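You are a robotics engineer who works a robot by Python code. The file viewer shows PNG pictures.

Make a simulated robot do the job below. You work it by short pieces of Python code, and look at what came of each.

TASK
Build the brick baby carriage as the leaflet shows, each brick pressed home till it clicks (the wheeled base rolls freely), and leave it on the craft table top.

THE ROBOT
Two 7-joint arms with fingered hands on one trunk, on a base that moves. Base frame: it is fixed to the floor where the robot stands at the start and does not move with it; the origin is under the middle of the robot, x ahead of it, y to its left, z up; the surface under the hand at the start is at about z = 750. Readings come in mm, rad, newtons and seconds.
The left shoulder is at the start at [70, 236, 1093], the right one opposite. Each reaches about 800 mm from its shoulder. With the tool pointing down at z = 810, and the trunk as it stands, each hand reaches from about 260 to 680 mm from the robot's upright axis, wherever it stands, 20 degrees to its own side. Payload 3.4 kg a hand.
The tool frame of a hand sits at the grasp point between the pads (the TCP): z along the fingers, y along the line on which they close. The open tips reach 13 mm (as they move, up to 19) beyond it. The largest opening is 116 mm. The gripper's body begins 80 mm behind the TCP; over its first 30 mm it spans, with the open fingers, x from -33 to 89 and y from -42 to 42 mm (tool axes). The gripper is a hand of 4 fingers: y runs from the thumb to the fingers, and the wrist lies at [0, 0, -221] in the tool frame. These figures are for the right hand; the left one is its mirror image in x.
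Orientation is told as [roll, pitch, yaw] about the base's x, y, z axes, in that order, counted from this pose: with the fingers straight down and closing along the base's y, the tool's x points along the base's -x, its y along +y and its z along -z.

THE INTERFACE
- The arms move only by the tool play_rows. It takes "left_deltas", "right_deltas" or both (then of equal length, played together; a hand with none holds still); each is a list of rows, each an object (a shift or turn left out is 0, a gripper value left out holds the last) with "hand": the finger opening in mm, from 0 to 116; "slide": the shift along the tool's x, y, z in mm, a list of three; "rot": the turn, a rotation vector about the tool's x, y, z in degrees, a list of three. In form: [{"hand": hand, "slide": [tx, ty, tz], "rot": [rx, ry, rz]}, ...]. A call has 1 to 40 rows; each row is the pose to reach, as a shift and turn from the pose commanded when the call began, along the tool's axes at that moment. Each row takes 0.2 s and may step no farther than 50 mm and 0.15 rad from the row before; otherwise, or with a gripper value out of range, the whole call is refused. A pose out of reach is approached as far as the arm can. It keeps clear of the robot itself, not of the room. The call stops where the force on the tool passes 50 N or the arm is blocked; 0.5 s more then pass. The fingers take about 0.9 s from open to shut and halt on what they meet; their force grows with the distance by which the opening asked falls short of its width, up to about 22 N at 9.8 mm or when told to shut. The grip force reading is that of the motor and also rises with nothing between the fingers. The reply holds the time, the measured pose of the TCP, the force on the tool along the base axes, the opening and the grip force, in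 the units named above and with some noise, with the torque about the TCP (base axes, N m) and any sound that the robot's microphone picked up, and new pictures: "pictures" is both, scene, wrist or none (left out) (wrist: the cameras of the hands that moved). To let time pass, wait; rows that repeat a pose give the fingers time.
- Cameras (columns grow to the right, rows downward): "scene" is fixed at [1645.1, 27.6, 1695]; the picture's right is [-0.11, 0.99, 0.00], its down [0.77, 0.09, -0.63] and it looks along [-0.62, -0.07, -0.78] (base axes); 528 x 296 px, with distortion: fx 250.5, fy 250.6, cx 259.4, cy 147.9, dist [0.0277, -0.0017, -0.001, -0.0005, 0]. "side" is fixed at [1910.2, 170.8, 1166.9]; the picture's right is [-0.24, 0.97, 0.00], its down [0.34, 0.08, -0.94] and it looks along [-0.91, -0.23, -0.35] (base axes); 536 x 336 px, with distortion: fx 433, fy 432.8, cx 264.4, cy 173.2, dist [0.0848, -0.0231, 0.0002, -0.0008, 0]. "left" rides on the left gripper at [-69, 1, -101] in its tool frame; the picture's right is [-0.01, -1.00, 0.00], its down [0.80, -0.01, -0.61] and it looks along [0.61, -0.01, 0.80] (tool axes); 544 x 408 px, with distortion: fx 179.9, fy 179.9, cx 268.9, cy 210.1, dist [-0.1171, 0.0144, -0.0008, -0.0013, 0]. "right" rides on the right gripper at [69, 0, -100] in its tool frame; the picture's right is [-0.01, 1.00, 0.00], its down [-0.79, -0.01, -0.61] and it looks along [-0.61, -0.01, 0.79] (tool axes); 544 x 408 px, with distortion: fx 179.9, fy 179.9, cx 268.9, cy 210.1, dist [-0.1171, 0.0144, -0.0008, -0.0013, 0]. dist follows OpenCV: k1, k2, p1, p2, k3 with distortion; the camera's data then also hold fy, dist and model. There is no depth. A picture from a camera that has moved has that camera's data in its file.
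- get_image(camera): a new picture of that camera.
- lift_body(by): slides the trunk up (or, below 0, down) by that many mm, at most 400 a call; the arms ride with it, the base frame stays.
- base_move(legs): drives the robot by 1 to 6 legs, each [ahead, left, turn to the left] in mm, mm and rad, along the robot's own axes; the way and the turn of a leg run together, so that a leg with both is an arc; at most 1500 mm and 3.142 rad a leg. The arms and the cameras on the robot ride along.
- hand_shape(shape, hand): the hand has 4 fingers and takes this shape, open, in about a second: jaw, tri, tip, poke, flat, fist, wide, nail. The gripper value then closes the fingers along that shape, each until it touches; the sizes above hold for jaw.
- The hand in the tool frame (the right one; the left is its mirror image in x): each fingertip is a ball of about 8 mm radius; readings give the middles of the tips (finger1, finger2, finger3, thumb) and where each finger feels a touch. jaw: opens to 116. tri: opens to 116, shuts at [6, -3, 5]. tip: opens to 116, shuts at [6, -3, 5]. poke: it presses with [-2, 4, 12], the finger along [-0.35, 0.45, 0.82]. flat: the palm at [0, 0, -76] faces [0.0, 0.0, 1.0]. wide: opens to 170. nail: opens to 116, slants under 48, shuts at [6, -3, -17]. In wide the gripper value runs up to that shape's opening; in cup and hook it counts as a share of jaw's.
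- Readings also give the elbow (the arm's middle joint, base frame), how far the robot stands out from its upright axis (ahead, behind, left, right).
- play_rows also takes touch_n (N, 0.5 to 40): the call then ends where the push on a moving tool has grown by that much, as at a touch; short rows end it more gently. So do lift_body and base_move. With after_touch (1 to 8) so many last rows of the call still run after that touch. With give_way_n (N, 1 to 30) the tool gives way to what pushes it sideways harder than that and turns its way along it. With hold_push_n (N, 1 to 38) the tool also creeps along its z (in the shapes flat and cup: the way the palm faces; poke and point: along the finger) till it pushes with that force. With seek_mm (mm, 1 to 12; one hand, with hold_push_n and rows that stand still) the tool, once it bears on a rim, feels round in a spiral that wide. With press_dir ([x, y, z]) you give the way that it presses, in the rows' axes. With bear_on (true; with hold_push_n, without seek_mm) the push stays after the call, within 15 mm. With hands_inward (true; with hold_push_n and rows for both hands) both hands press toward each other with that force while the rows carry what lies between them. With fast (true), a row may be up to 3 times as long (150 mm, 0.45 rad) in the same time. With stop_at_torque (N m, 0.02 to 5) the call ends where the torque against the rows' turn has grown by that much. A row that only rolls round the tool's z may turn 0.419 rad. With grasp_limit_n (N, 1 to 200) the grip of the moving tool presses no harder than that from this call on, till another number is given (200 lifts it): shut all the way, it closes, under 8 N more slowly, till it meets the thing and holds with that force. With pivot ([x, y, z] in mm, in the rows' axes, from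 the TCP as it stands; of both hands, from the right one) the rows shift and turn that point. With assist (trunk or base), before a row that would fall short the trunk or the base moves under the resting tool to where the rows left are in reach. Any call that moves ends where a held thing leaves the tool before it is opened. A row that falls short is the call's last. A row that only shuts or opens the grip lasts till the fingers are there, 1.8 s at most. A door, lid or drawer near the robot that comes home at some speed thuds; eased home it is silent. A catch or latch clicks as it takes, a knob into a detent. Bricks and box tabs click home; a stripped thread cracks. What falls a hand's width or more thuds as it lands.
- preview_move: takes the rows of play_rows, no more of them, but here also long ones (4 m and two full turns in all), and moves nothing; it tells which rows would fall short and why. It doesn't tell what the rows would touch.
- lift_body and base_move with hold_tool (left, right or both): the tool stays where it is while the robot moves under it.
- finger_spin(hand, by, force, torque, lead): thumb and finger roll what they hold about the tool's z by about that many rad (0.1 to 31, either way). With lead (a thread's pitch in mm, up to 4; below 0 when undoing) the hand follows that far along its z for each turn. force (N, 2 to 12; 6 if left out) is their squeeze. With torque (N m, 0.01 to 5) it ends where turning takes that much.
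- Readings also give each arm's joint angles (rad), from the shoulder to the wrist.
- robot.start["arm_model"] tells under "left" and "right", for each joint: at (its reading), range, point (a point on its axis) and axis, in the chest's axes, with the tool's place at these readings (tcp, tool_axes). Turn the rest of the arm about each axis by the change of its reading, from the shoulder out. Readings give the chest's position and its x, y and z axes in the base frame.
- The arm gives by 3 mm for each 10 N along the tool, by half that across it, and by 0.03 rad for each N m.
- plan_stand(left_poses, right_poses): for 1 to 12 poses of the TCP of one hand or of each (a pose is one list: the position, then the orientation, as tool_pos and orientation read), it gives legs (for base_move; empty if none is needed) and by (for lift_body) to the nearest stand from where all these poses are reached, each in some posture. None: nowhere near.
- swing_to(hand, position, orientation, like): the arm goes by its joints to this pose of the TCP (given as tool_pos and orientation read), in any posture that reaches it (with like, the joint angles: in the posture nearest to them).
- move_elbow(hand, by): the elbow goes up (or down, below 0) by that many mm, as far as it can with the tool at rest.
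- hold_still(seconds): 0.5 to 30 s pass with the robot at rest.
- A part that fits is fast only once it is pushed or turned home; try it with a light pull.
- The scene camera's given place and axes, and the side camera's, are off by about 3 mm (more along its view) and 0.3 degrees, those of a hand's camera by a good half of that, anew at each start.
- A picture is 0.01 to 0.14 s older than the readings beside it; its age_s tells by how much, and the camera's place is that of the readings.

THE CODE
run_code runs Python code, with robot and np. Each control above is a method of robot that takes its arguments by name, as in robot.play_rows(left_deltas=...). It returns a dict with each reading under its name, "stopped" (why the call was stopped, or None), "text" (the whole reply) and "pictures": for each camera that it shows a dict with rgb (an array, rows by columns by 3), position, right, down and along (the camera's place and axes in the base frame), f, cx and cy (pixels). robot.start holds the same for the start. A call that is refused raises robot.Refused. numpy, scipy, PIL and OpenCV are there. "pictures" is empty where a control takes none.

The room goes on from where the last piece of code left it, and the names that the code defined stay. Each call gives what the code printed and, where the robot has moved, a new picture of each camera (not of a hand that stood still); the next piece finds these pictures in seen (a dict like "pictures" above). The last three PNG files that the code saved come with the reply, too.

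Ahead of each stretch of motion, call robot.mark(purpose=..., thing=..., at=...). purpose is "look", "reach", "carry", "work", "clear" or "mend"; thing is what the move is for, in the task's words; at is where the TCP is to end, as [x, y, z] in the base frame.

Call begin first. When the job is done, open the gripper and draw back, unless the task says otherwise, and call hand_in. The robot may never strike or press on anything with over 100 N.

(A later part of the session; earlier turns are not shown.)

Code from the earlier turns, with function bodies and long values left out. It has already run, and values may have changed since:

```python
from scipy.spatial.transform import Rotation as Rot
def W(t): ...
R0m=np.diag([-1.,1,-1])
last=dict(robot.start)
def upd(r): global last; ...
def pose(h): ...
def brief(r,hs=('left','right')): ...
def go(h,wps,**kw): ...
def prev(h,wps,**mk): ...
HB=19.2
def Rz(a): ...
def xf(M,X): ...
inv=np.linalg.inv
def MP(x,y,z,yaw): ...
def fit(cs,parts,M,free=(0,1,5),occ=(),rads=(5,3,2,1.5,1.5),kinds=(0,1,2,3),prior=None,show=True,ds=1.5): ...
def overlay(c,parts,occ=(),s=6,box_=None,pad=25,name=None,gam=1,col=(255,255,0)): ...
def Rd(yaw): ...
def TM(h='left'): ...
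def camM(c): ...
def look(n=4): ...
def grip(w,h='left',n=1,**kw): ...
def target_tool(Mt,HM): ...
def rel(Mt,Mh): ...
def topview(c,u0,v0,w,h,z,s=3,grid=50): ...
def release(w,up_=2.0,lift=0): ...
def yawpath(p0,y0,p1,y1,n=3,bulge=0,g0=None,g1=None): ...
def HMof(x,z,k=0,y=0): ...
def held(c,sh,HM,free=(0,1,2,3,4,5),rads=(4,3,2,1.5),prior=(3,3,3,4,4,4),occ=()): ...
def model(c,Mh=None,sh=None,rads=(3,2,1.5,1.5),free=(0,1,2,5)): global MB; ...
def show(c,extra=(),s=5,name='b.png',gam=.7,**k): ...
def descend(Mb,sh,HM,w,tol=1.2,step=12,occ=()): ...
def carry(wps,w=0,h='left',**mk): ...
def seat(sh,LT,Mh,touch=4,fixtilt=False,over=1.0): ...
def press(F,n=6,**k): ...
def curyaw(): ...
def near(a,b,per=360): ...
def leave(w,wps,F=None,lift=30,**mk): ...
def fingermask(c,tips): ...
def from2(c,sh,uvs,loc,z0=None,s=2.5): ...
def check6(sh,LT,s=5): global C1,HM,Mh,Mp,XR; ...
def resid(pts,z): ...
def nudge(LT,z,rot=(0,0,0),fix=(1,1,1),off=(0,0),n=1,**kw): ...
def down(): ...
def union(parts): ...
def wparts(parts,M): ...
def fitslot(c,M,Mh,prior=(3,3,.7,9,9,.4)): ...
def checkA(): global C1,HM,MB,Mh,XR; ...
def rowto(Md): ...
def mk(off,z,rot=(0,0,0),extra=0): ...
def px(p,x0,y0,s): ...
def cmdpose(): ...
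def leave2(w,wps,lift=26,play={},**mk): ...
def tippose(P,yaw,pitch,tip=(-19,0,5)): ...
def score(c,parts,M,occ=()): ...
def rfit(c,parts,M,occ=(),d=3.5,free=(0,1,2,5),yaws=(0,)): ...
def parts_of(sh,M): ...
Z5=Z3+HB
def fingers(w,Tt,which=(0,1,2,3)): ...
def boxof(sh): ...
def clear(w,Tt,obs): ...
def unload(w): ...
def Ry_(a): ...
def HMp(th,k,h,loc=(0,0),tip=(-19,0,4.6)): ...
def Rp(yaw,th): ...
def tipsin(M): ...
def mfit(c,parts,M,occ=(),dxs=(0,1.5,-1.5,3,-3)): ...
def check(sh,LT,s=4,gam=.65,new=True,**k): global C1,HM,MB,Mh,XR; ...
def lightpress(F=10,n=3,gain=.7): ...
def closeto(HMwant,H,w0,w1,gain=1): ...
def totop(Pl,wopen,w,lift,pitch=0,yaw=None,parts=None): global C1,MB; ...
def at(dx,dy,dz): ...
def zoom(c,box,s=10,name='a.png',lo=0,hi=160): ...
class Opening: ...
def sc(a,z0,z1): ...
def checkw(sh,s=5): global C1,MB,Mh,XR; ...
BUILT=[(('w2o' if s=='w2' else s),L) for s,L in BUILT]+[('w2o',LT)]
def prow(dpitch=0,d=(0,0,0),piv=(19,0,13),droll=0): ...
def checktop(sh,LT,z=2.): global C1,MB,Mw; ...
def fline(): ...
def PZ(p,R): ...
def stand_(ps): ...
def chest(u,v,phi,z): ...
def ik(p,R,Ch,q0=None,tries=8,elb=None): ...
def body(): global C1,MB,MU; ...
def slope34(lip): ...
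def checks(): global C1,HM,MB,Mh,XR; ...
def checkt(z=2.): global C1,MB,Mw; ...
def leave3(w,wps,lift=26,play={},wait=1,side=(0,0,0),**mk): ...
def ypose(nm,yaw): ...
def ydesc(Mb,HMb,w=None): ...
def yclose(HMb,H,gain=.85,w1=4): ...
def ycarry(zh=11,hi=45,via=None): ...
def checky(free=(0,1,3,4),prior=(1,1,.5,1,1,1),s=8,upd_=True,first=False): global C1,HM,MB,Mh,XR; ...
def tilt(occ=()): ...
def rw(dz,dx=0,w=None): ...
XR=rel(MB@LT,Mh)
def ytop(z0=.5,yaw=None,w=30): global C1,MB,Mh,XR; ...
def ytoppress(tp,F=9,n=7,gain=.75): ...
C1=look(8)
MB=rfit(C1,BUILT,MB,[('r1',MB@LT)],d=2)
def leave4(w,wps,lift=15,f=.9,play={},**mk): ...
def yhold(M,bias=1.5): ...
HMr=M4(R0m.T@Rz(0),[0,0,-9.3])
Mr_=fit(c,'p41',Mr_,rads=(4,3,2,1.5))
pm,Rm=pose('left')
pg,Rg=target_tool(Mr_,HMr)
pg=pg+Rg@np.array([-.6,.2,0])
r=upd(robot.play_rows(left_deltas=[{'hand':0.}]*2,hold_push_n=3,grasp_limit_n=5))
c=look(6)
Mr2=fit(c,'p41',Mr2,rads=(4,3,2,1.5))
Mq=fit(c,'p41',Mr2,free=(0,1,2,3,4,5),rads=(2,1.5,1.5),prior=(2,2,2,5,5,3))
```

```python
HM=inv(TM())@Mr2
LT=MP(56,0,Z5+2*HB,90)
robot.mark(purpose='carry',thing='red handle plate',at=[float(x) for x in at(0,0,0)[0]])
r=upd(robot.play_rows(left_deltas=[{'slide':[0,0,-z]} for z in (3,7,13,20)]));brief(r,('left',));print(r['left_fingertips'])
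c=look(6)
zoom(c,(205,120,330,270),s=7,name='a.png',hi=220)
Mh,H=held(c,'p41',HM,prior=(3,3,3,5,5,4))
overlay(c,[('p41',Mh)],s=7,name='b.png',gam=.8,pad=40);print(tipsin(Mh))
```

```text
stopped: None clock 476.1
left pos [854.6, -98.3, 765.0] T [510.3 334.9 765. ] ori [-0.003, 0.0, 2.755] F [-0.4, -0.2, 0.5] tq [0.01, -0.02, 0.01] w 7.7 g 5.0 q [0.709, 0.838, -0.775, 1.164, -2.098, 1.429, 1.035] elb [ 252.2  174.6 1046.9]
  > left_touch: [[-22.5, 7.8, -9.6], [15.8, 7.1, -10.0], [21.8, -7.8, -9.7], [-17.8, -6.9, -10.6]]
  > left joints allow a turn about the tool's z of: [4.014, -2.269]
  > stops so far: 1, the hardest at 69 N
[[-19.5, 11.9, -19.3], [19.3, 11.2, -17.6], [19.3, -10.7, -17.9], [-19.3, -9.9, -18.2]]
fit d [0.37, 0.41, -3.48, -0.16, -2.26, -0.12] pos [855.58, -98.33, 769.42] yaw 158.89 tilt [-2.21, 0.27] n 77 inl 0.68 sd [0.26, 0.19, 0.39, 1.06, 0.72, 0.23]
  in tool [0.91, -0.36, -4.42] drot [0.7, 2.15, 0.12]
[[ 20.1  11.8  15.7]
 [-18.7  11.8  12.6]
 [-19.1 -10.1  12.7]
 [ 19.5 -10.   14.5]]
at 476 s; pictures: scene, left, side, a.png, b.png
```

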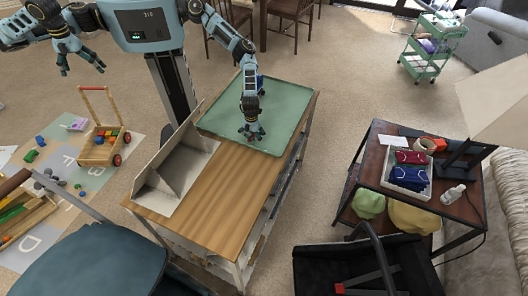

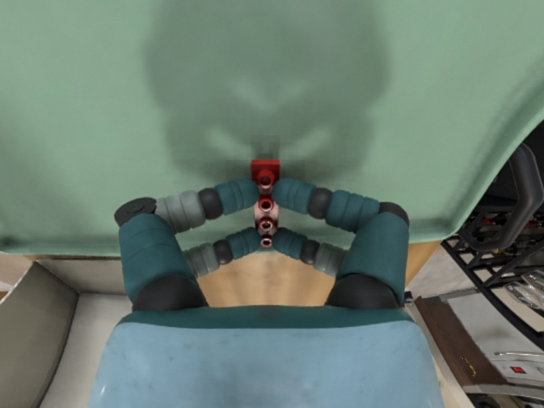

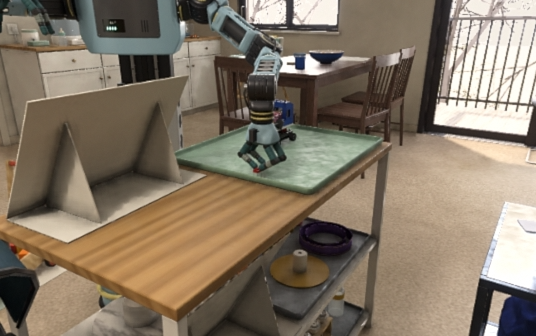

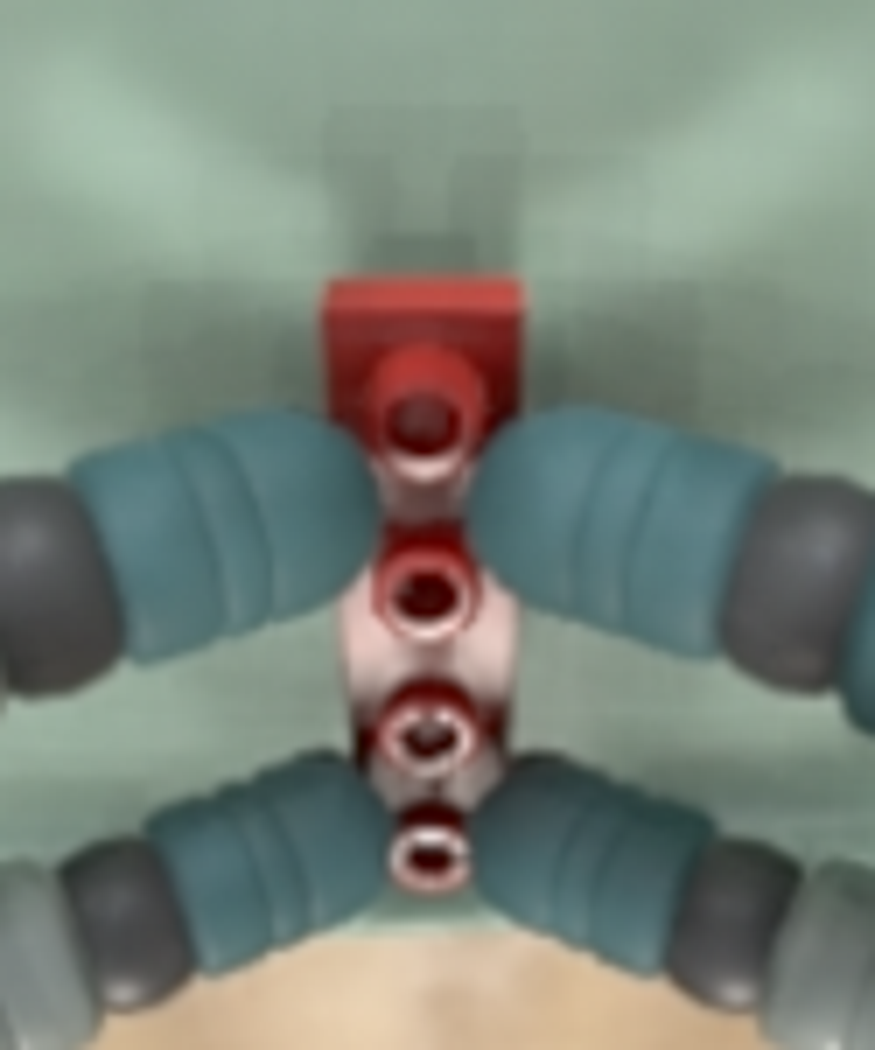

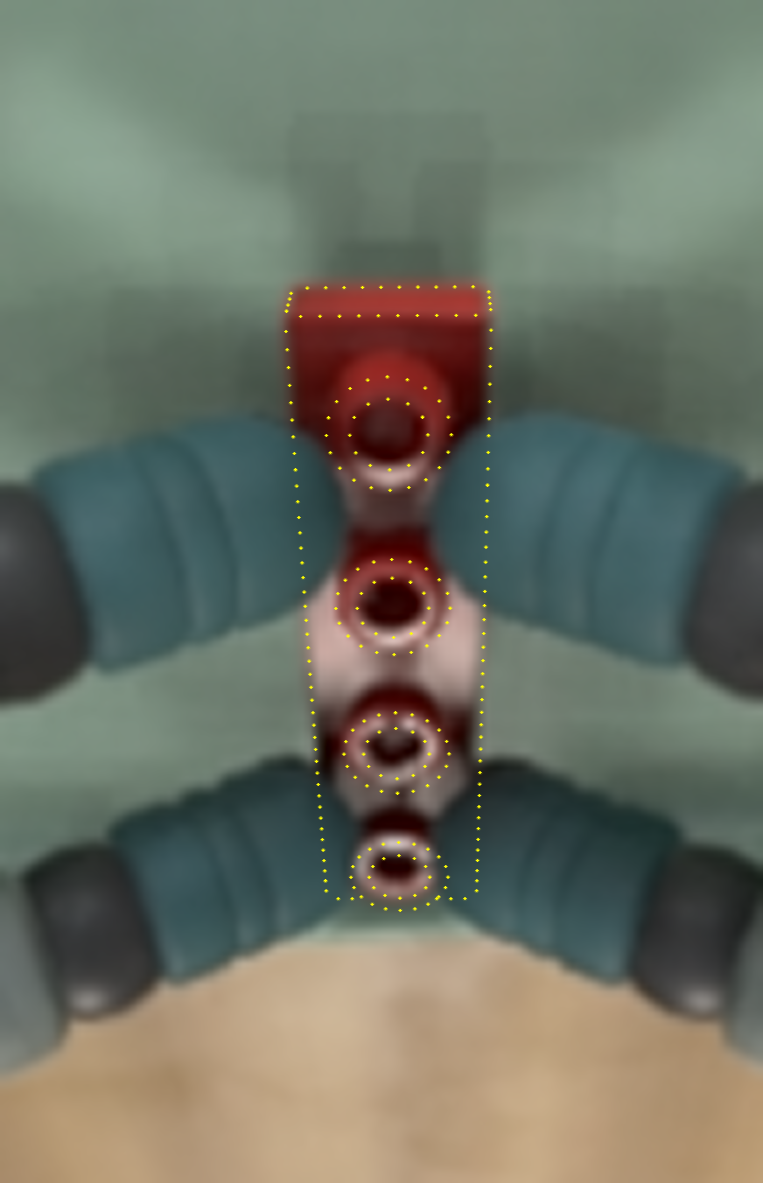

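```python
Mh,HM=held(c,'p41',H,rads=(2,1.5,1.5),prior=(3,3,3,5,5,4));CP0=c
pm,Rm=pose('left')
r=carry([(W([470,305,782.]),Rd(143)),(W([405,245,800.]),Rd(112))],w=None,step=20,rstep=.09);print(r['left_fingertips'])
c=look(6);Mh,H=held(c,'p41',HM,rads=(2,1.5,1.5),prior=(3,3,3,5,5,4))
overlay(c,[('p41',Mh)],s=7,name='b.png',gam=.8,pad=40);print(tipsin(Mh))
```

```text
fit d [0.42, -0.3, -2.15, 0.74, 1.13, -0.14] pos [856.0, -98.63, 767.27] yaw 158.74 tilt [-1.08, -0.46] n 79 inl 0.80 sd [0.24, 0.17, 0.36, 1.01, 0.62, 0.2]
  in tool [1.42, -0.23, -2.27] drot [0.25, -1.33, 0.14]
stopped: None clock 478.6
left pos [723.5, -150.1, 801.9] T [402.1 244.5 801.9] ori [0.004, -0.006, 1.952] F [0.3, -0.6, -0.4] tq [0.03, 0.01, 0.01] w 7.3 g 5.0 q [0.351, 1.407, -0.764, 1.911, -1.869, 1.251, 0.569] elb [ 126.1  180.7 1131.2]
  > left_touch: [[-20.2, 8.2, -10.2], [16.7, 7.5, -10.4], [19.6, -6.2, -9.5], [-19.0, -7.3, -9.3]]
  > left joints allow a turn about the tool's z of: [3.491, -2.443]
  > stops so far: 1, the hardest at 69 N
[[-19.5, 11.9, -19.3], [18.8, 10.8, -18.4], [19.3, -10.7, -17.9], [-19.3, -9.9, -18.2]]
fit d [-0.05, -0.31, 0.05, -1.8, 1.34, -0.48] pos [724.2, -151.65, 804.21] yaw 112.30 tilt [0.76, 2.09] n 75 inl 0.96 sd [0.15, 0.23, 0.35, 0.67, 1.03, 0.18]
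  in tool [1.69, -0.07, -2.32] drot [-1.91, 1.17, 0.49]
[[ 20.7  12.2  17.4]
 [-17.6  11.3  15.2]
 [-18.2 -10.2  15.2]
 [ 20.3  -9.6  16.8]]
at 479 s; pictures: scene, left, side, b.png
```

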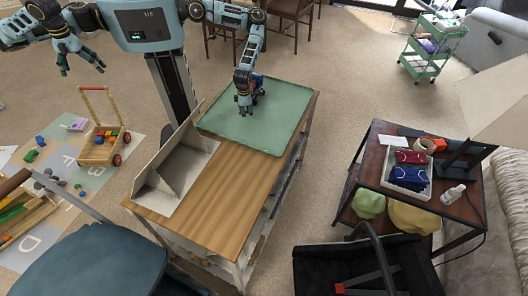

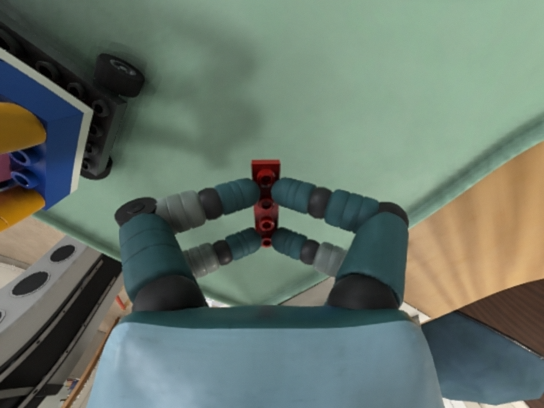

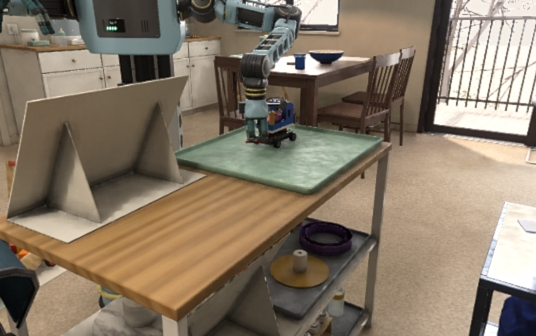

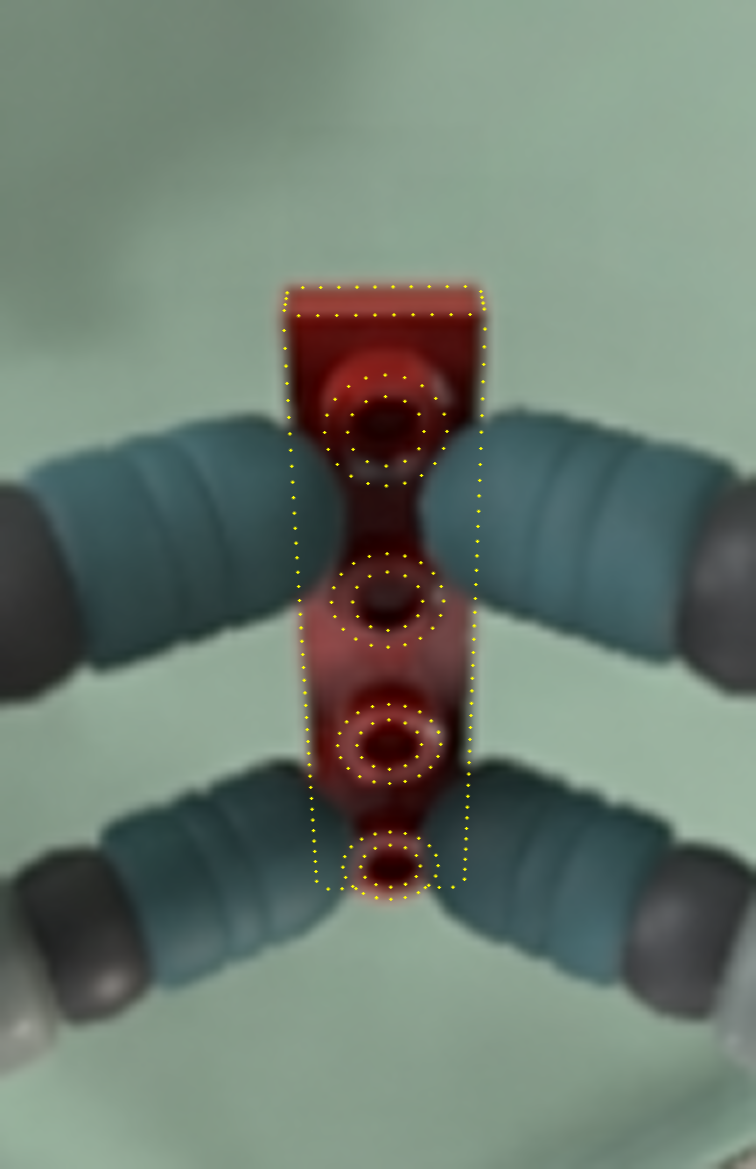

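```python
def setz(c,H,z,**k):
    """move the in-hand pose along the line of sight to depth z, then refit the rest"""
    camp=xf(inv(c['TM']),np.array(c['position']));H=H.copy();p=H[:3,3];H[:3,3]=camp+(p-camp)*(z-camp[2])/(p[2]-camp[2])
    Mh=fit(c,'p41',c['TM']@H,free=(0,1,3,4,5),rads=(2,1.5,1.5),prior=(2,2,2,1.2,1.2,2),**k);return Mh,inv(c['TM'])@Mh
H0=H.copy();H0[:3,:3]=R0m.T@Rz(np.radians(.9))
Mh,HM=setz(c,H0,-3.9);print(np.round(HM[:3,3],2),np.round(np.degrees(Rot.from_matrix(R0m@HM[:3,:3]).as_rotvec()),2))
pm,Rm=pose('left');pf,Rf=at(0,0,12)
wps=[(at(75,25,-25)[0],Rd(95)),(at(40,6,20)[0],Rd(77)),(at(8,0,21)[0],Rf),(pf+[0,0,3],Rf),(pf,Rf)]
prev('left',wps,step=20,rstep=.09)
r=carry(wps,w=None,step=20,rstep=.09);print(r['left_fingertips'])
def checkp(first=False,z=-3.9):
    global C1,Mh,HM,MB,XR
    C1=look(8);Mh,H=setz(C1,HM,z);print('  in tool',np.round(H[:3,3],2),np.round(np.degrees(Rot.from_matrix(R0m@H[:3,:3]).as_rotvec()),2))
    MB=(rfit if first else mfit)(C1,BUILT,MB,[('p41',Mh)]);XR=rel(MB@LT,Mh);rel(MB@LT,C1['TM']@HM)
    overlay(C1,wparts(BUILT,MB)+[('p41',Mh)],s=7,name='b.png',gam=.65,box_=(170,110,330,280));return H
H=checkp(True)
```

```text
fit d [0.21, -0.04, 0.0, -0.72, -0.14, -0.33] pos [724.02, -150.62, 805.8] yaw 112.41 tilt [0.2, 0.49] n 76 inl 0.84 sd [0.1, 0.12, 0.43, 0.52, 0.2]
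[ 0.7 -0.3 -3.9] [0.1 0.7 0.6]
every row is in reach
left fingertips at the last pose, as now bent (base frame): [[596.0, -131.0, 898.0], [584.0, -167.0, 897.0], [605.0, -174.0, 897.0], [617.0, -138.0, 897.0]]
stopped: None clock 481.3
left pos [600.6, -152.2, 878.2] T [286.  203.9 878.2] ori [-0.005, -0.007, 1.22] F [0.3, 0.5, 0.0] tq [-0.01, 0.0, -0.04] w 7.2 g 4.7 q [0.407, 2.138, -1.025, 2.335, -1.524, 0.827, -0.288] elb [  73.7  116.  1304.8]
  > left_touch: [[-20.2, 8.0, -10.4], [17.9, 7.5, -10.8], [19.9, -7.8, -10.5], [-17.8, -6.8, -9.8]]
  > left joints allow a turn about the tool's z of: [2.618, -3.316]
  > stops so far: 1, the hardest at 69 N
[[-19.4, 11.3, -19.1], [18.8, 10.8, -18.4], [19.3, -10.7, -17.9], [-19.3, -9.9, -18.2]]
fit d [0.06, -0.11, 0.0, -0.33, 0.27, -0.01] pos [600.67, -153.03, 882.1] yaw 70.46 tilt [0.23, 0.68] n 70 inl 0.80 sd [0.1, 0.13, 0.45, 0.54, 0.2]
  in tool [ 0.7 -0.4 -3.9] [0.3 1.1 0.6]
fit d [0.29, 0.14, 0.96, 0.0, 0.0, 0.04] pos [546.18, -134.75, 788.46] yaw -19.59 tilt [0.0, 0.0] n 1046 inl 0.69 sd [0.05, 0.02, 0.09, 0.03]
score 0.53
REL pos [1.04, -1.46, 10.43] rot [-0.01, 0.72, 0.04]
REL pos [1.12, -1.36, 10.43] rot [-0.15, 0.32, 0.05]
at 481 s; pictures: scene, left, side, b.png
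```

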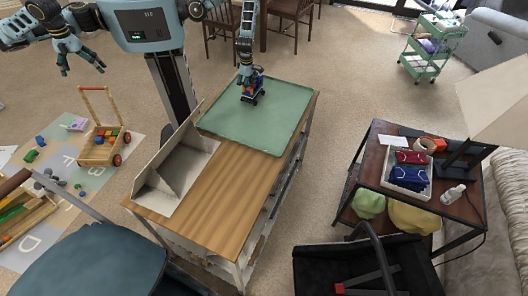

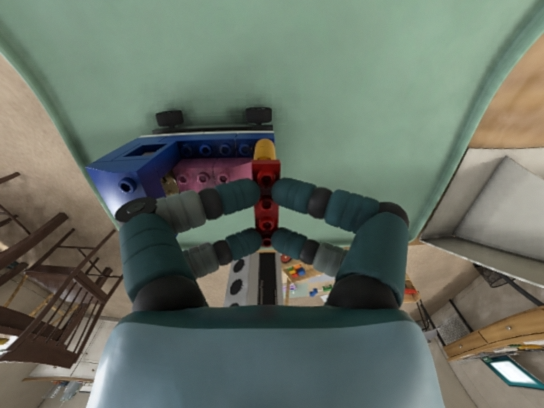

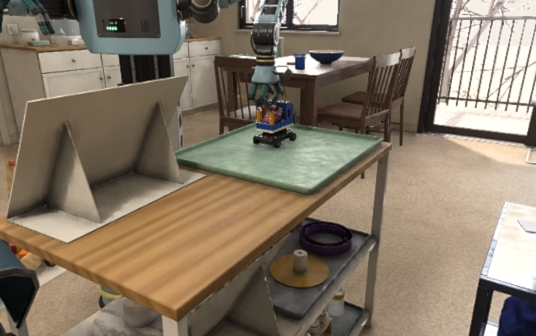

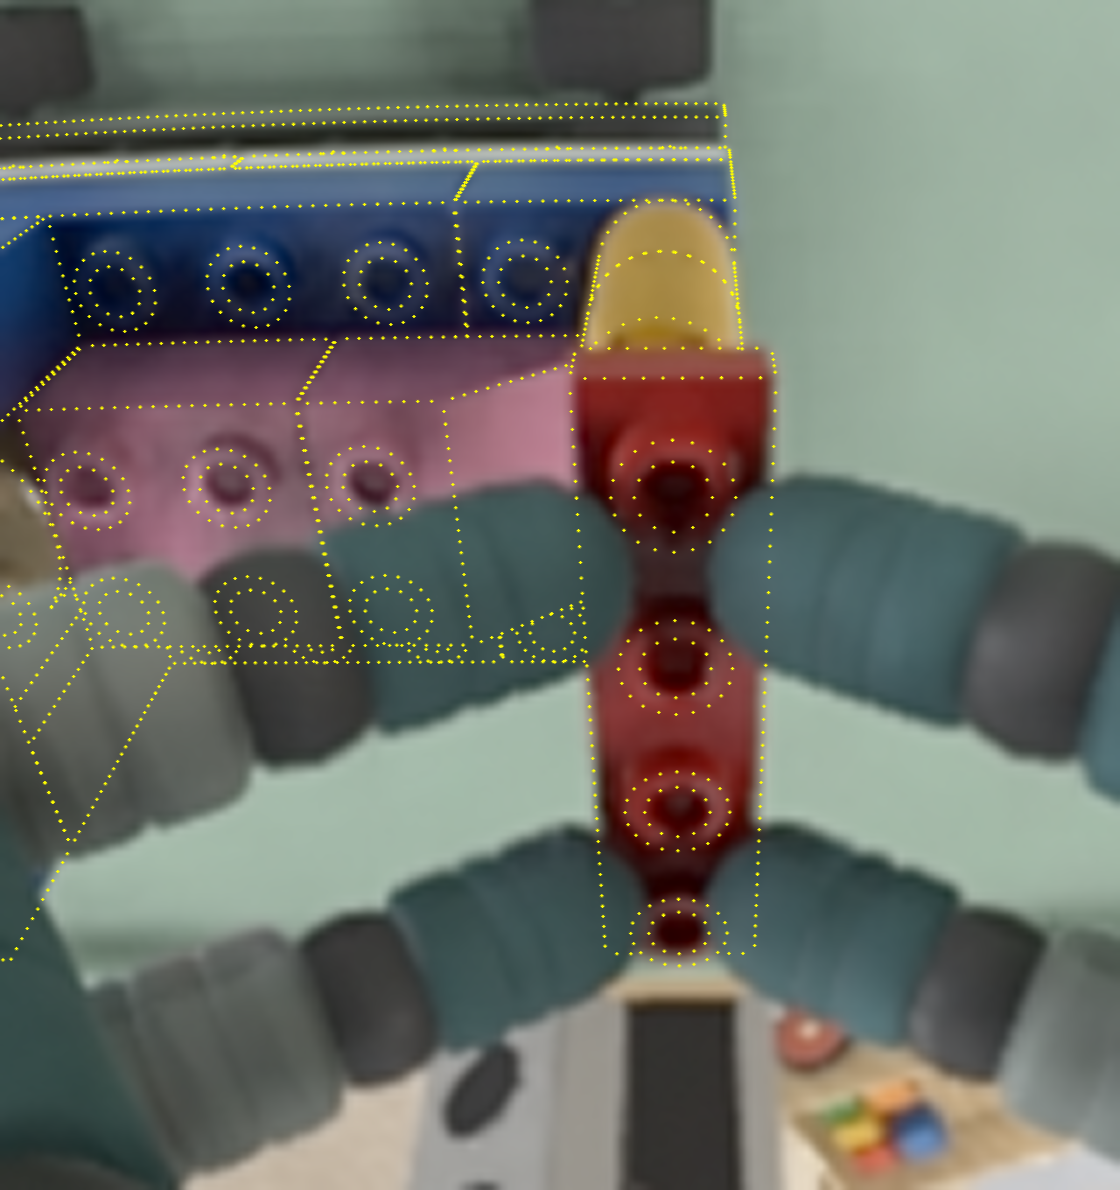

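```python
H=checkp()
print(last['left_force'],last['left_fingertips'])
```

```text
fit d [0.06, -0.11, 0.0, -0.33, 0.26, -0.02] pos [600.67, -153.03, 882.1] yaw 70.45 tilt [0.23, 0.68] n 70 inl 0.80 sd [0.1, 0.13, 0.45, 0.54, 0.2]
  in tool [ 0.7 -0.4 -3.9] [0.3 1.1 0.6]
fit d [0.03, 0.05, 0.27, 0.0, 0.0, 0.0] pos [546.18, -134.75, 788.45] yaw -19.59 tilt [0.0, 0.0] n 1052 inl 0.69 sd [0.05, 0.02, 0.09, 0.03]
  score 0.53
REL pos [1.04, -1.46, 10.44] rot [-0.01, 0.72, 0.03]
REL pos [1.12, -1.36, 10.44] rot [-0.15, 0.32, 0.05]
[0.3, 0.5, 0.0] [[-19.4, 11.3, -19.1], [18.8, 10.8, -18.4], [19.3, -10.7, -17.9], [-19.3, -9.9, -18.2]]
at 481 s; pictures: b.png
```

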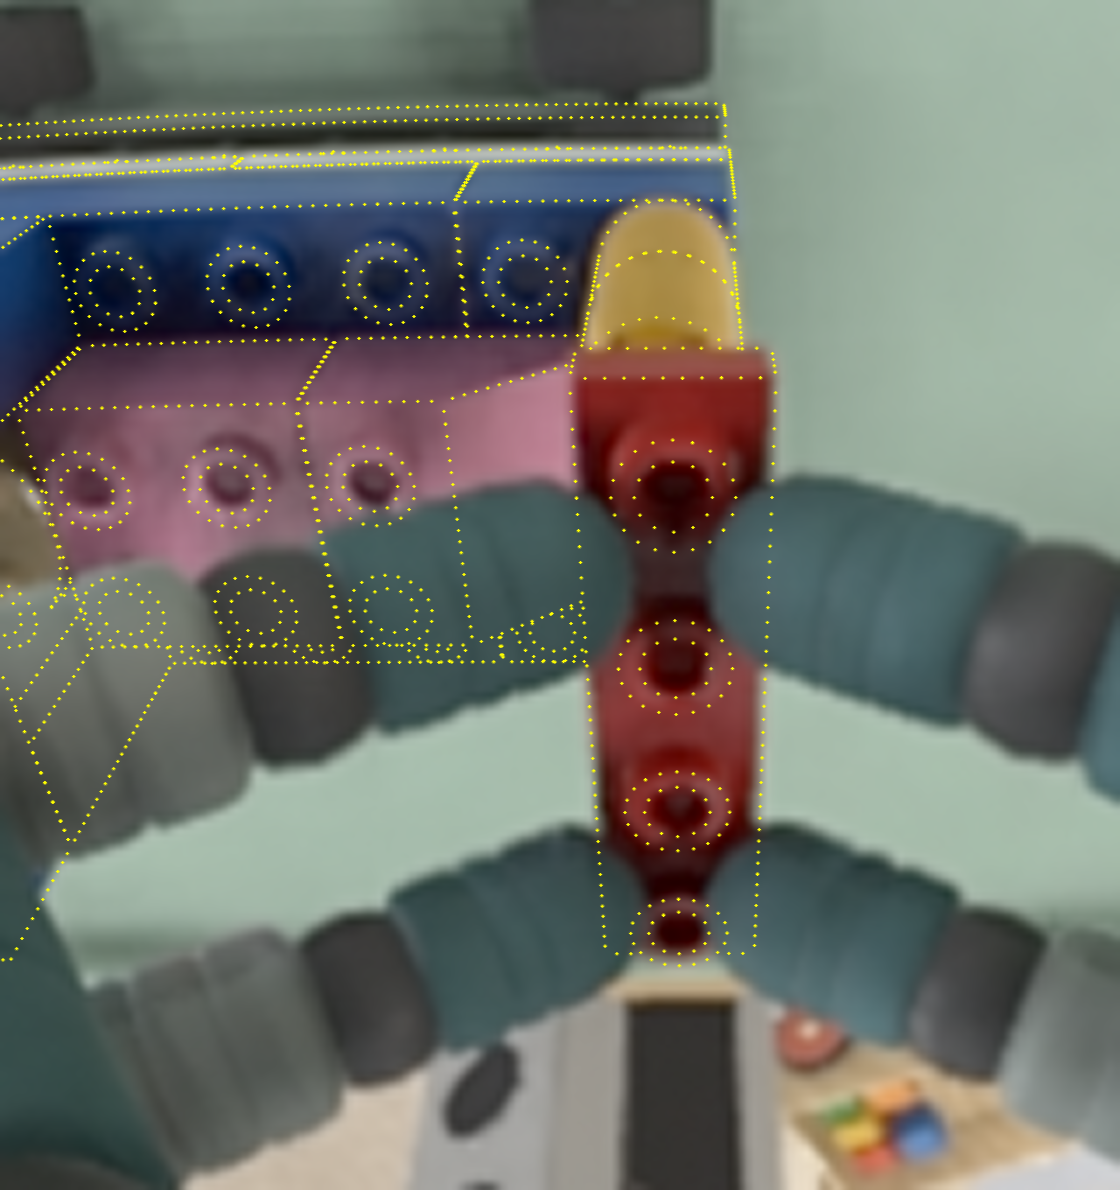

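```python
robot.mark(purpose='carry',thing='red 1x4 plate (handle bar)',at=[float(x) for x in target_tool(MB@LT,HM)[0]])
r=nudge(LT,6.2,fix=(0,0,0))
H=checkp()
```

```text
nudge [1.1 1.5 4.2] [-0.  0. -0.]
stopped: None clock 481.9
left pos [600.5, -152.9, 874.9] T [286.2 203.2 874.9] ori [-0.005, -0.009, 1.221] F [0.2, 0.1, 0.3] tq [0.02, 0.01, -0.01] w 7.2 g 4.7 q [0.398, 2.133, -1.031, 2.337, -1.541, 0.817, -0.276] elb [  75.4  117.3 1301.6]
  > left_touch: [[-20.0, 8.4, -9.2], [18.5, 8.2, -9.7], [19.2, -8.0, -10.1], [-18.5, -6.9, -10.1]]
  > left joints allow a turn about the tool's z of: [2.618, -3.665]
  > stops so far: 1, the hardest at 69 N
fit d [0.05, -0.01, 0.0, -0.11, 0.26, 0.04] pos [600.55, -153.65, 878.8] yaw 70.56 tilt [0.19, 0.35] n 73 inl 0.81 sd [0.1, 0.13, 0.43, 0.53, 0.2]
  in tool [ 0.7 -0.3 -3.9] [0.3 0.9 0.6]
fit d [0.02, 0.04, 0.17, 0.0, 0.0, -0.02] pos [547.41, -134.25, 789.26] yaw -19.48 tilt [0.0, 0.0] n 1033 inl 0.69 sd [0.05, 0.02, 0.08, 0.03]
  score 0.50
REL pos [-0.56, -0.56, 6.33] rot [0.06, 0.39, 0.04]
REL pos [-0.56, -0.51, 6.33] rot [-0.15, 0.21, 0.0]
at 482 s; pictures: scene, left, side, b.png
```

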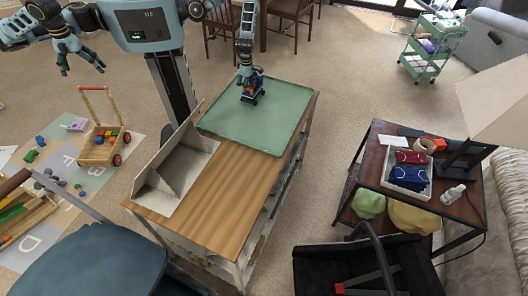

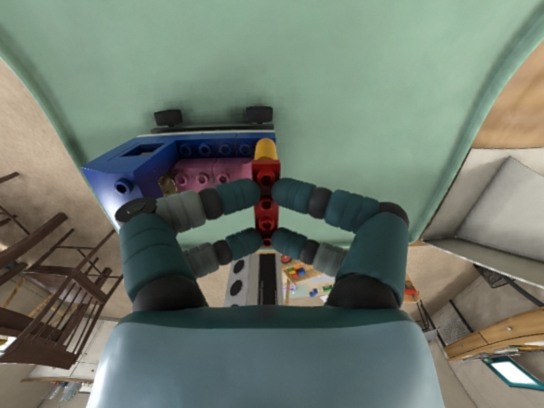

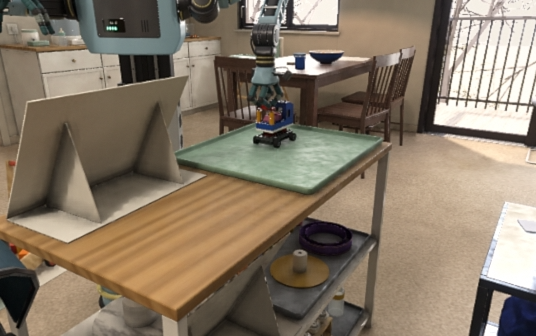

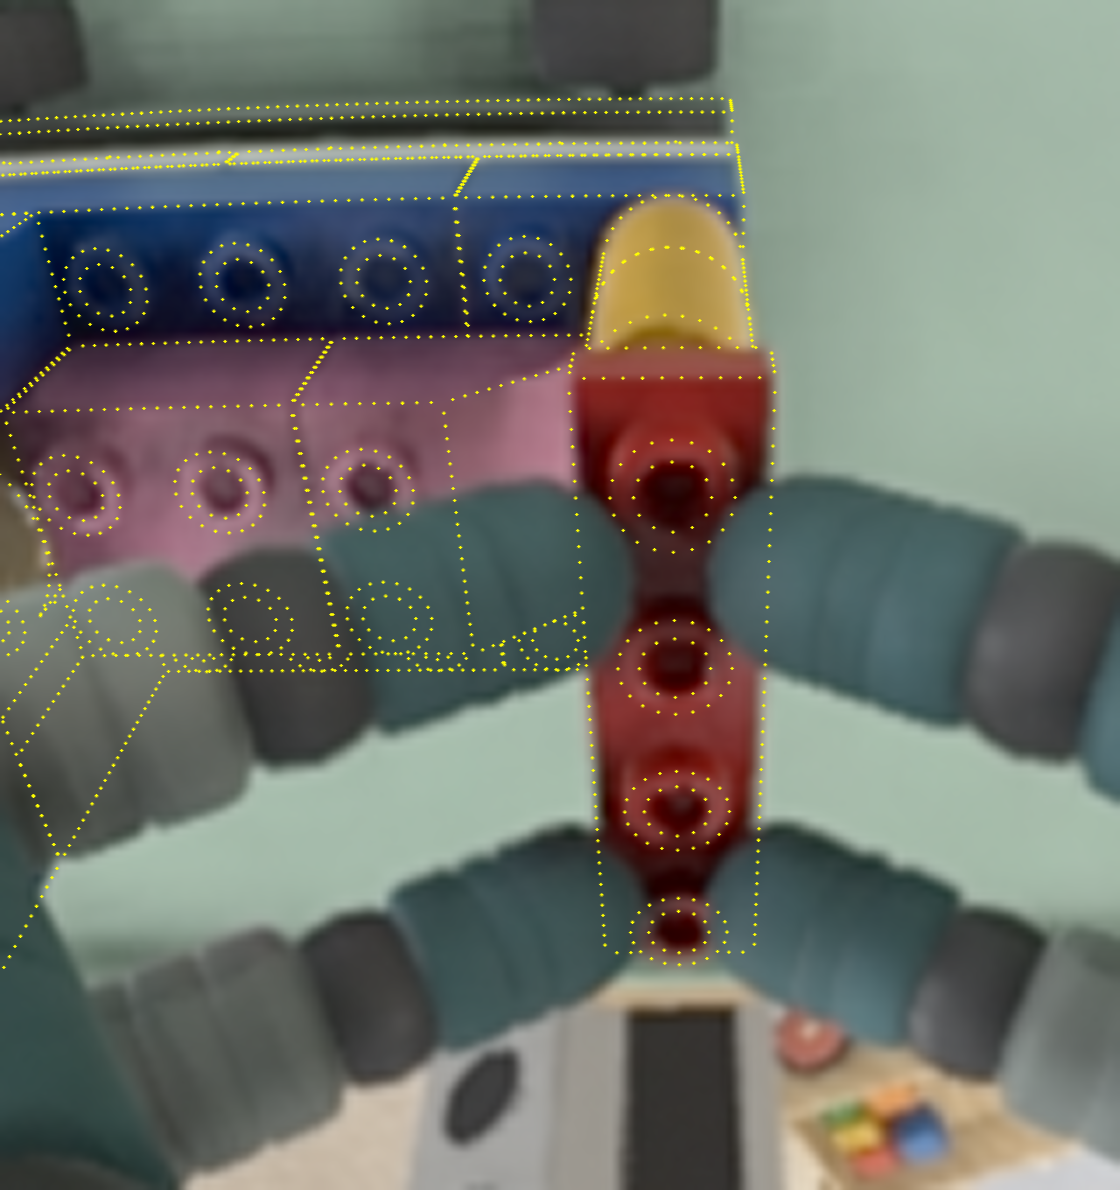

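```python
r=nudge(LT,4.6,fix=(0,0,0))
H=checkp()
```

```text
nudge [-0.5  0.6  1.7] [-0.  0. -0.]
stopped: None clock 482.6
left pos [599.8, -152.2, 873.2] T [285.3 203.7 873.2] ori [-0.005, -0.007, 1.22] F [-0.1, 0.0, -0.4] tq [-0.01, 0.01, 0.04] w 7.2 g 5.5 q [0.394, 2.126, -1.035, 2.33, -1.546, 0.812, -0.278] elb [  73.2  118.8 1302.1]
  > left_touch: [[-20.3, 8.4, -10.0], [19.3, 9.0, -10.0], [19.5, -7.8, -11.1], [-19.4, -6.3, -10.0]]
  > left joints allow a turn about the tool's z of: [2.618, -3.665]
  > stops so far: 1, the hardest at 69 N
fit d [0.02, -0.01, 0.0, -0.07, 0.29, 0.15] pos [599.82, -152.94, 877.1] yaw 70.62 tilt [0.26, 0.42] n 75 inl 0.89 sd [0.1, 0.12, 0.42, 0.53, 0.19]
  in tool [ 0.7 -0.3 -3.9] [0.4 0.9 0.7]
fit d [0.03, 0.01, 0.09, 0.0, 0.0, -0.0] pos [547.11, -134.81, 789.12] yaw -19.56 tilt [0.0, 0.0] n 985 inl 0.72 sd [0.06, 0.02, 0.09, 0.03]
  score 0.50
REL pos [0.57, 0.26, 4.78] rot [0.1, 0.48, 0.18]
REL pos [0.58, 0.29, 4.78] rot [-0.15, 0.32, 0.02]
at 483 s; pictures: scene, side, b.png
```

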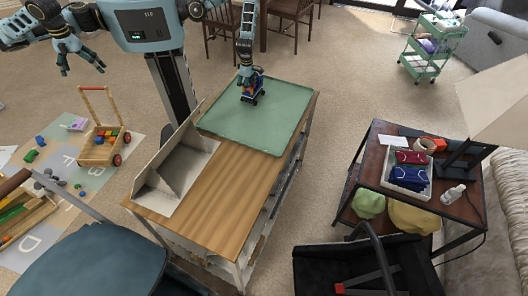

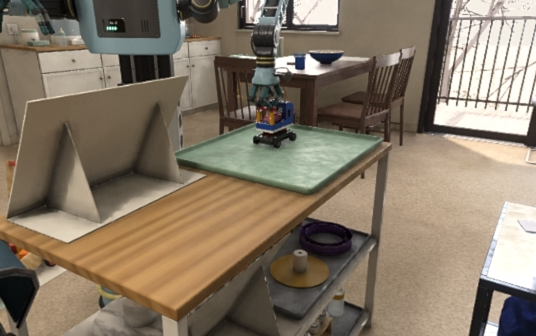

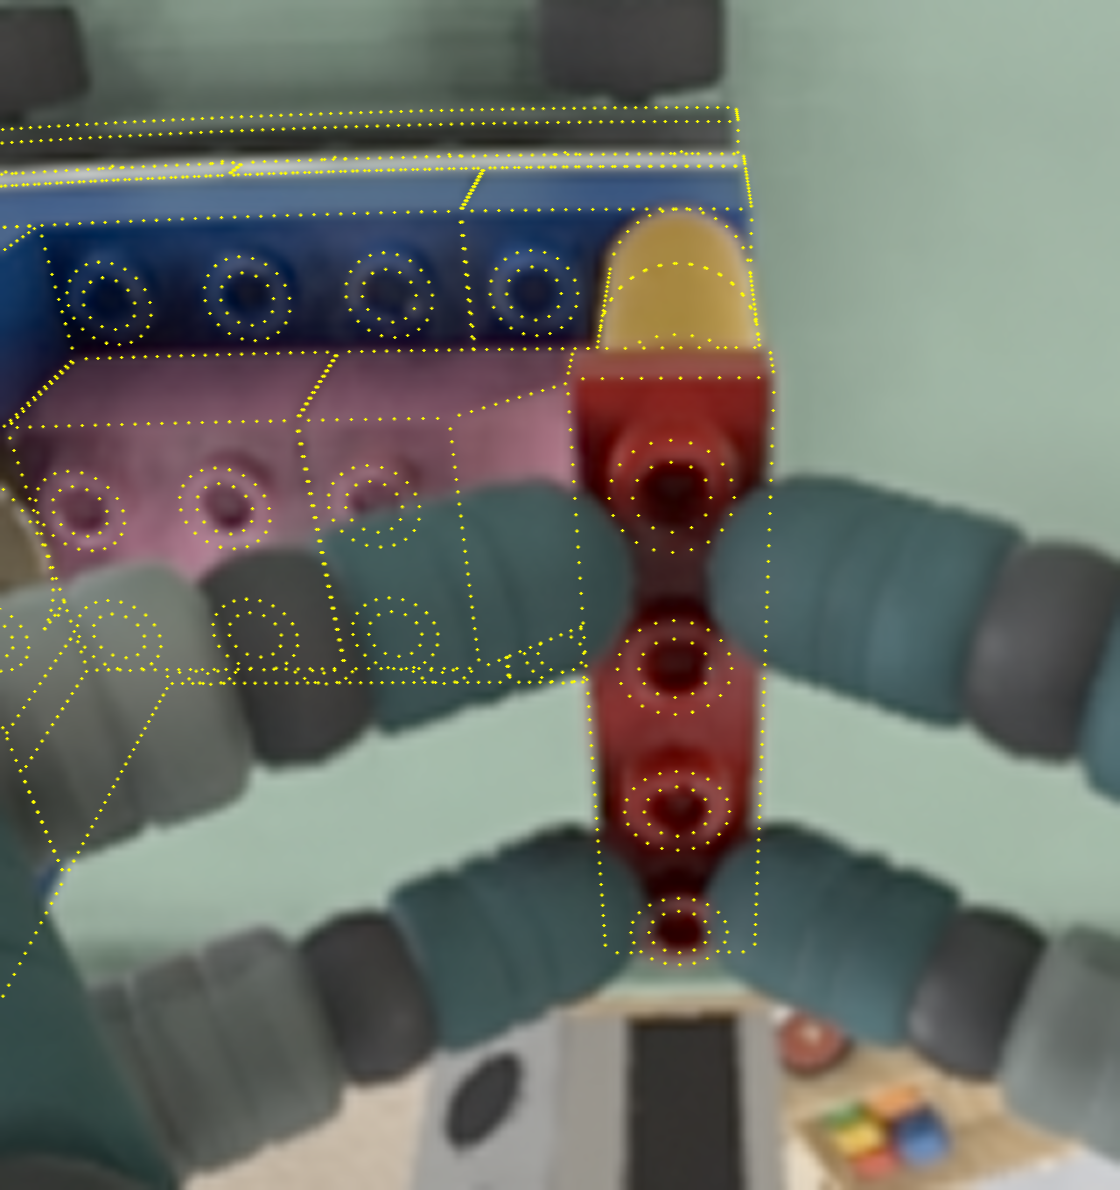

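```python
robot.mark(purpose='work',thing='red 1x4 plate (handle bar)',at=[float(x) for x in target_tool(MB@LT,HM)[0]])
ck=lightpress(F=5,n=4,gain=.5);print(last['left_fingertips']);fline()
H=checkp()
```

```text
stopped: None clock 483.6
left pos [600.0, -152.4, 869.7] T [285.5 203.5 869.7] ori [-0.005, -0.008, 1.219] F [-0.1, 1.4, 4.3] tq [-0.03, -0.01, -0.03] w 7.6 g 5.6 q [0.389, 2.119, -1.038, 2.328, -1.56, 0.806, -0.269] elb [  76.   117.8 1299.9]
  > left_mean force: [-0.06, -0.41, 2.16]
  > left_touch: [[-19.2, 7.6, -10.3], [19.5, 8.7, -11.3], [19.4, -7.3, -9.6], [-19.5, -7.1, -11.5]]
  > right_mean force: [-0.16, -0.16, -0.05]
  > left joints allow a turn about the tool's z of: [2.618, -3.142]
  > stops so far: 1, the hardest at 69 N
[[-19.2, 12.5, -19.0], [18.8, 10.8, -18.4], [18.9, -10.0, -19.6], [-19.3, -9.9, -18.2]]
F carriage [-0.6  1.3  4.3] line at TCP height x 60.3 y -4.7
fit d [-0.24, -0.14, 0.0, -0.05, 0.31, -0.09] pos [599.76, -153.27, 873.6] yaw 70.32 tilt [0.26, 0.35] n 73 inl 0.84 sd [0.1, 0.13, 0.45, 0.53, 0.2]
  in tool [ 0.9 -0.1 -3.9] [0.4 0.9 0.5]
fit d [-0.0, 0.03, 0.12, 0.0, 0.0, -0.02] pos [547.11, -134.1, 788.75] yaw -19.59 tilt [0.0, 0.0] n 1013 inl 0.72 sd [0.06, 0.02, 0.08, 0.03]
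  score 0.52
REL pos [-0.41, -0.03, 1.65] rot [0.12, 0.42, -0.09]
REL pos [-0.19, -0.21, 1.65] rot [-0.15, 0.26, -0.0]
at 484 s; pictures: scene, side, b.png
```

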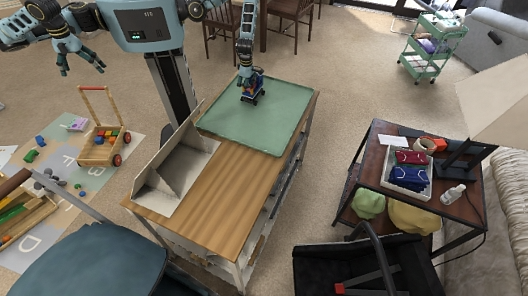

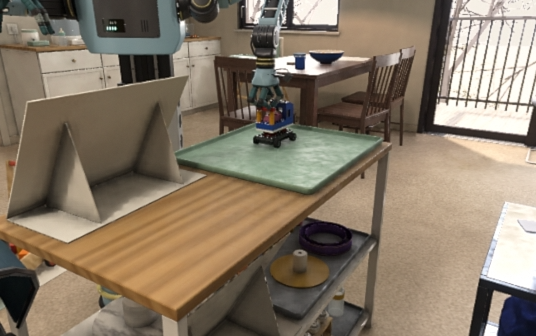

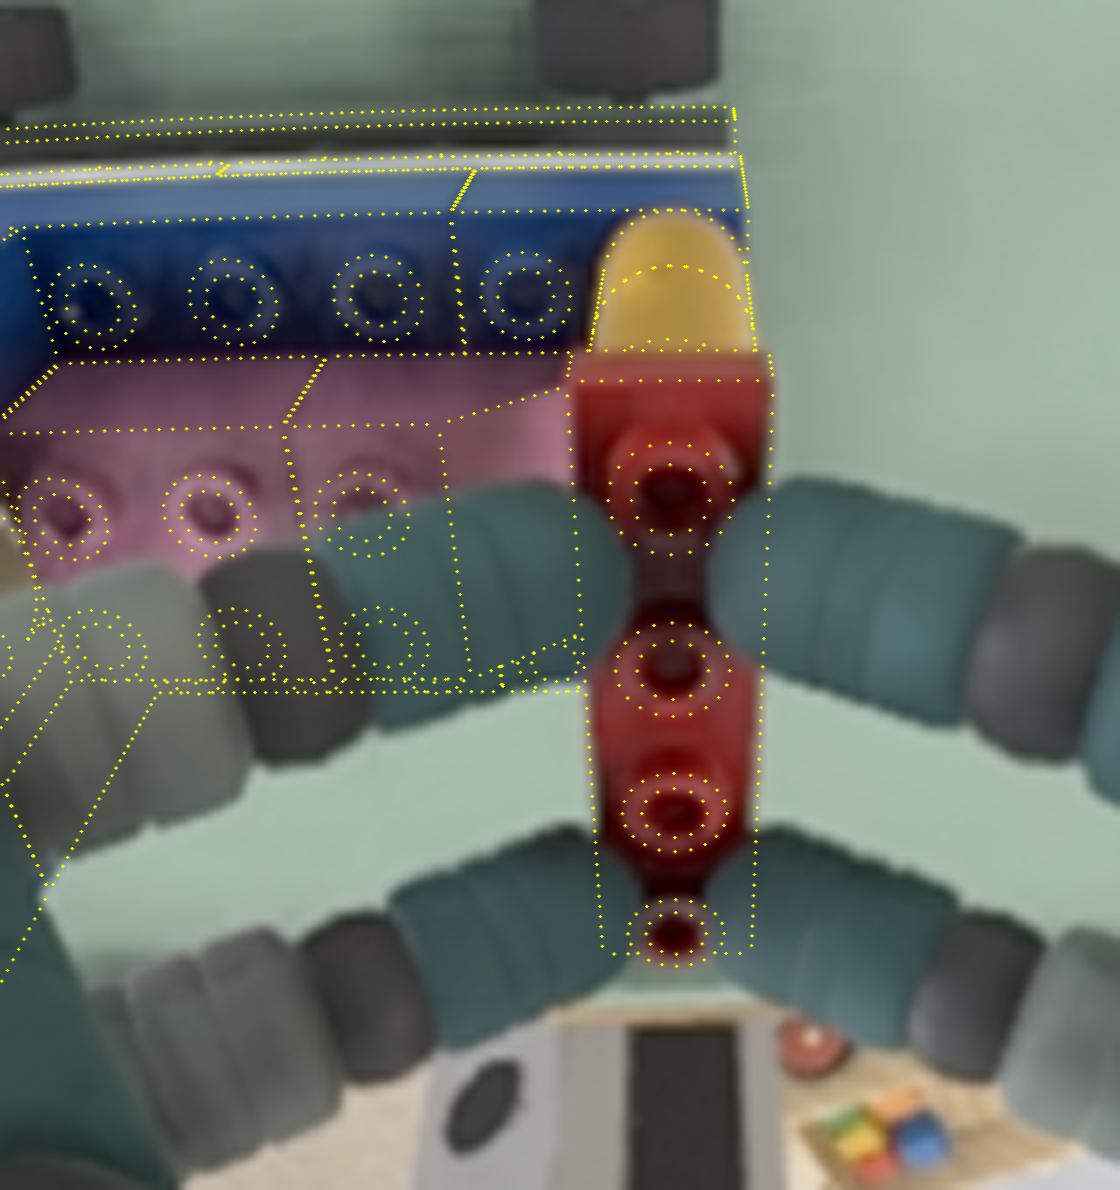

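```python
ck=press(10.5,6,press_dir=down());fline()
H=checkp();M6=tilt([('p41',Mh)])
```

```text
stopped: None clock 485.2
left pos [599.2, -152.6, 868.8] T [284.8 203.1 868.8] ori [-0.005, -0.008, 1.219] F [-0.6, -0.2, 11.8] tq [-0.03, 0.03, 0.0] w 8.0 g 4.8 q [0.387, 2.115, -1.038, 2.325, -1.564, 0.806, -0.267] elb [  71.4  122.6 1297.4]
  > left_mean force: [0.19, 0.0, 8.54]
  > left_touch: [[-19.1, 7.2, -10.7], [21.3, 7.6, -11.0], [18.5, -7.6, -10.6], [-16.0, -6.7, -11.1]]
  > right_mean force: [-0.12, 0.41, 0.01]
  > left joints allow a turn about the tool's z of: [2.618, -3.142]
  > stops so far: 1, the hardest at 69 N
[[-19.2, 12.5, -19.0], [18.8, 10.8, -18.4], [18.9, -10.0, -19.6], [-20.0, -9.9, -19.2]]
F carriage [-0.5 -0.4 11.8] line at TCP height x 53.7 y -3.2
fit d [-0.52, -0.36, 0.0, -0.15, 0.15, -0.03] pos [598.68, -153.69, 872.7] yaw 70.37 tilt [0.09, 0.45] n 73 inl 0.88 sd [0.1, 0.13, 0.44, 0.52, 0.18]
  in tool [ 1.2  0.1 -3.9] [0.2 0.9 0.5]
fit d [-0.01, 0.02, 0.08, 0.0, 0.0, -0.0] pos [546.2, -134.28, 788.42] yaw -19.56 tilt [0.0, 0.0] n 975 inl 0.71 sd [0.06, 0.02, 0.08, 0.03]
  score 0.51
REL pos [-0.72, 0.05, 1.07] rot [-0.06, 0.45, -0.07]
REL pos [-0.2, -0.32, 1.08] rot [-0.15, 0.26, -0.04]
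carriage tilt [ 0.1  0.7 -0.2]
at 485 s; pictures: scene, side, b.png
```

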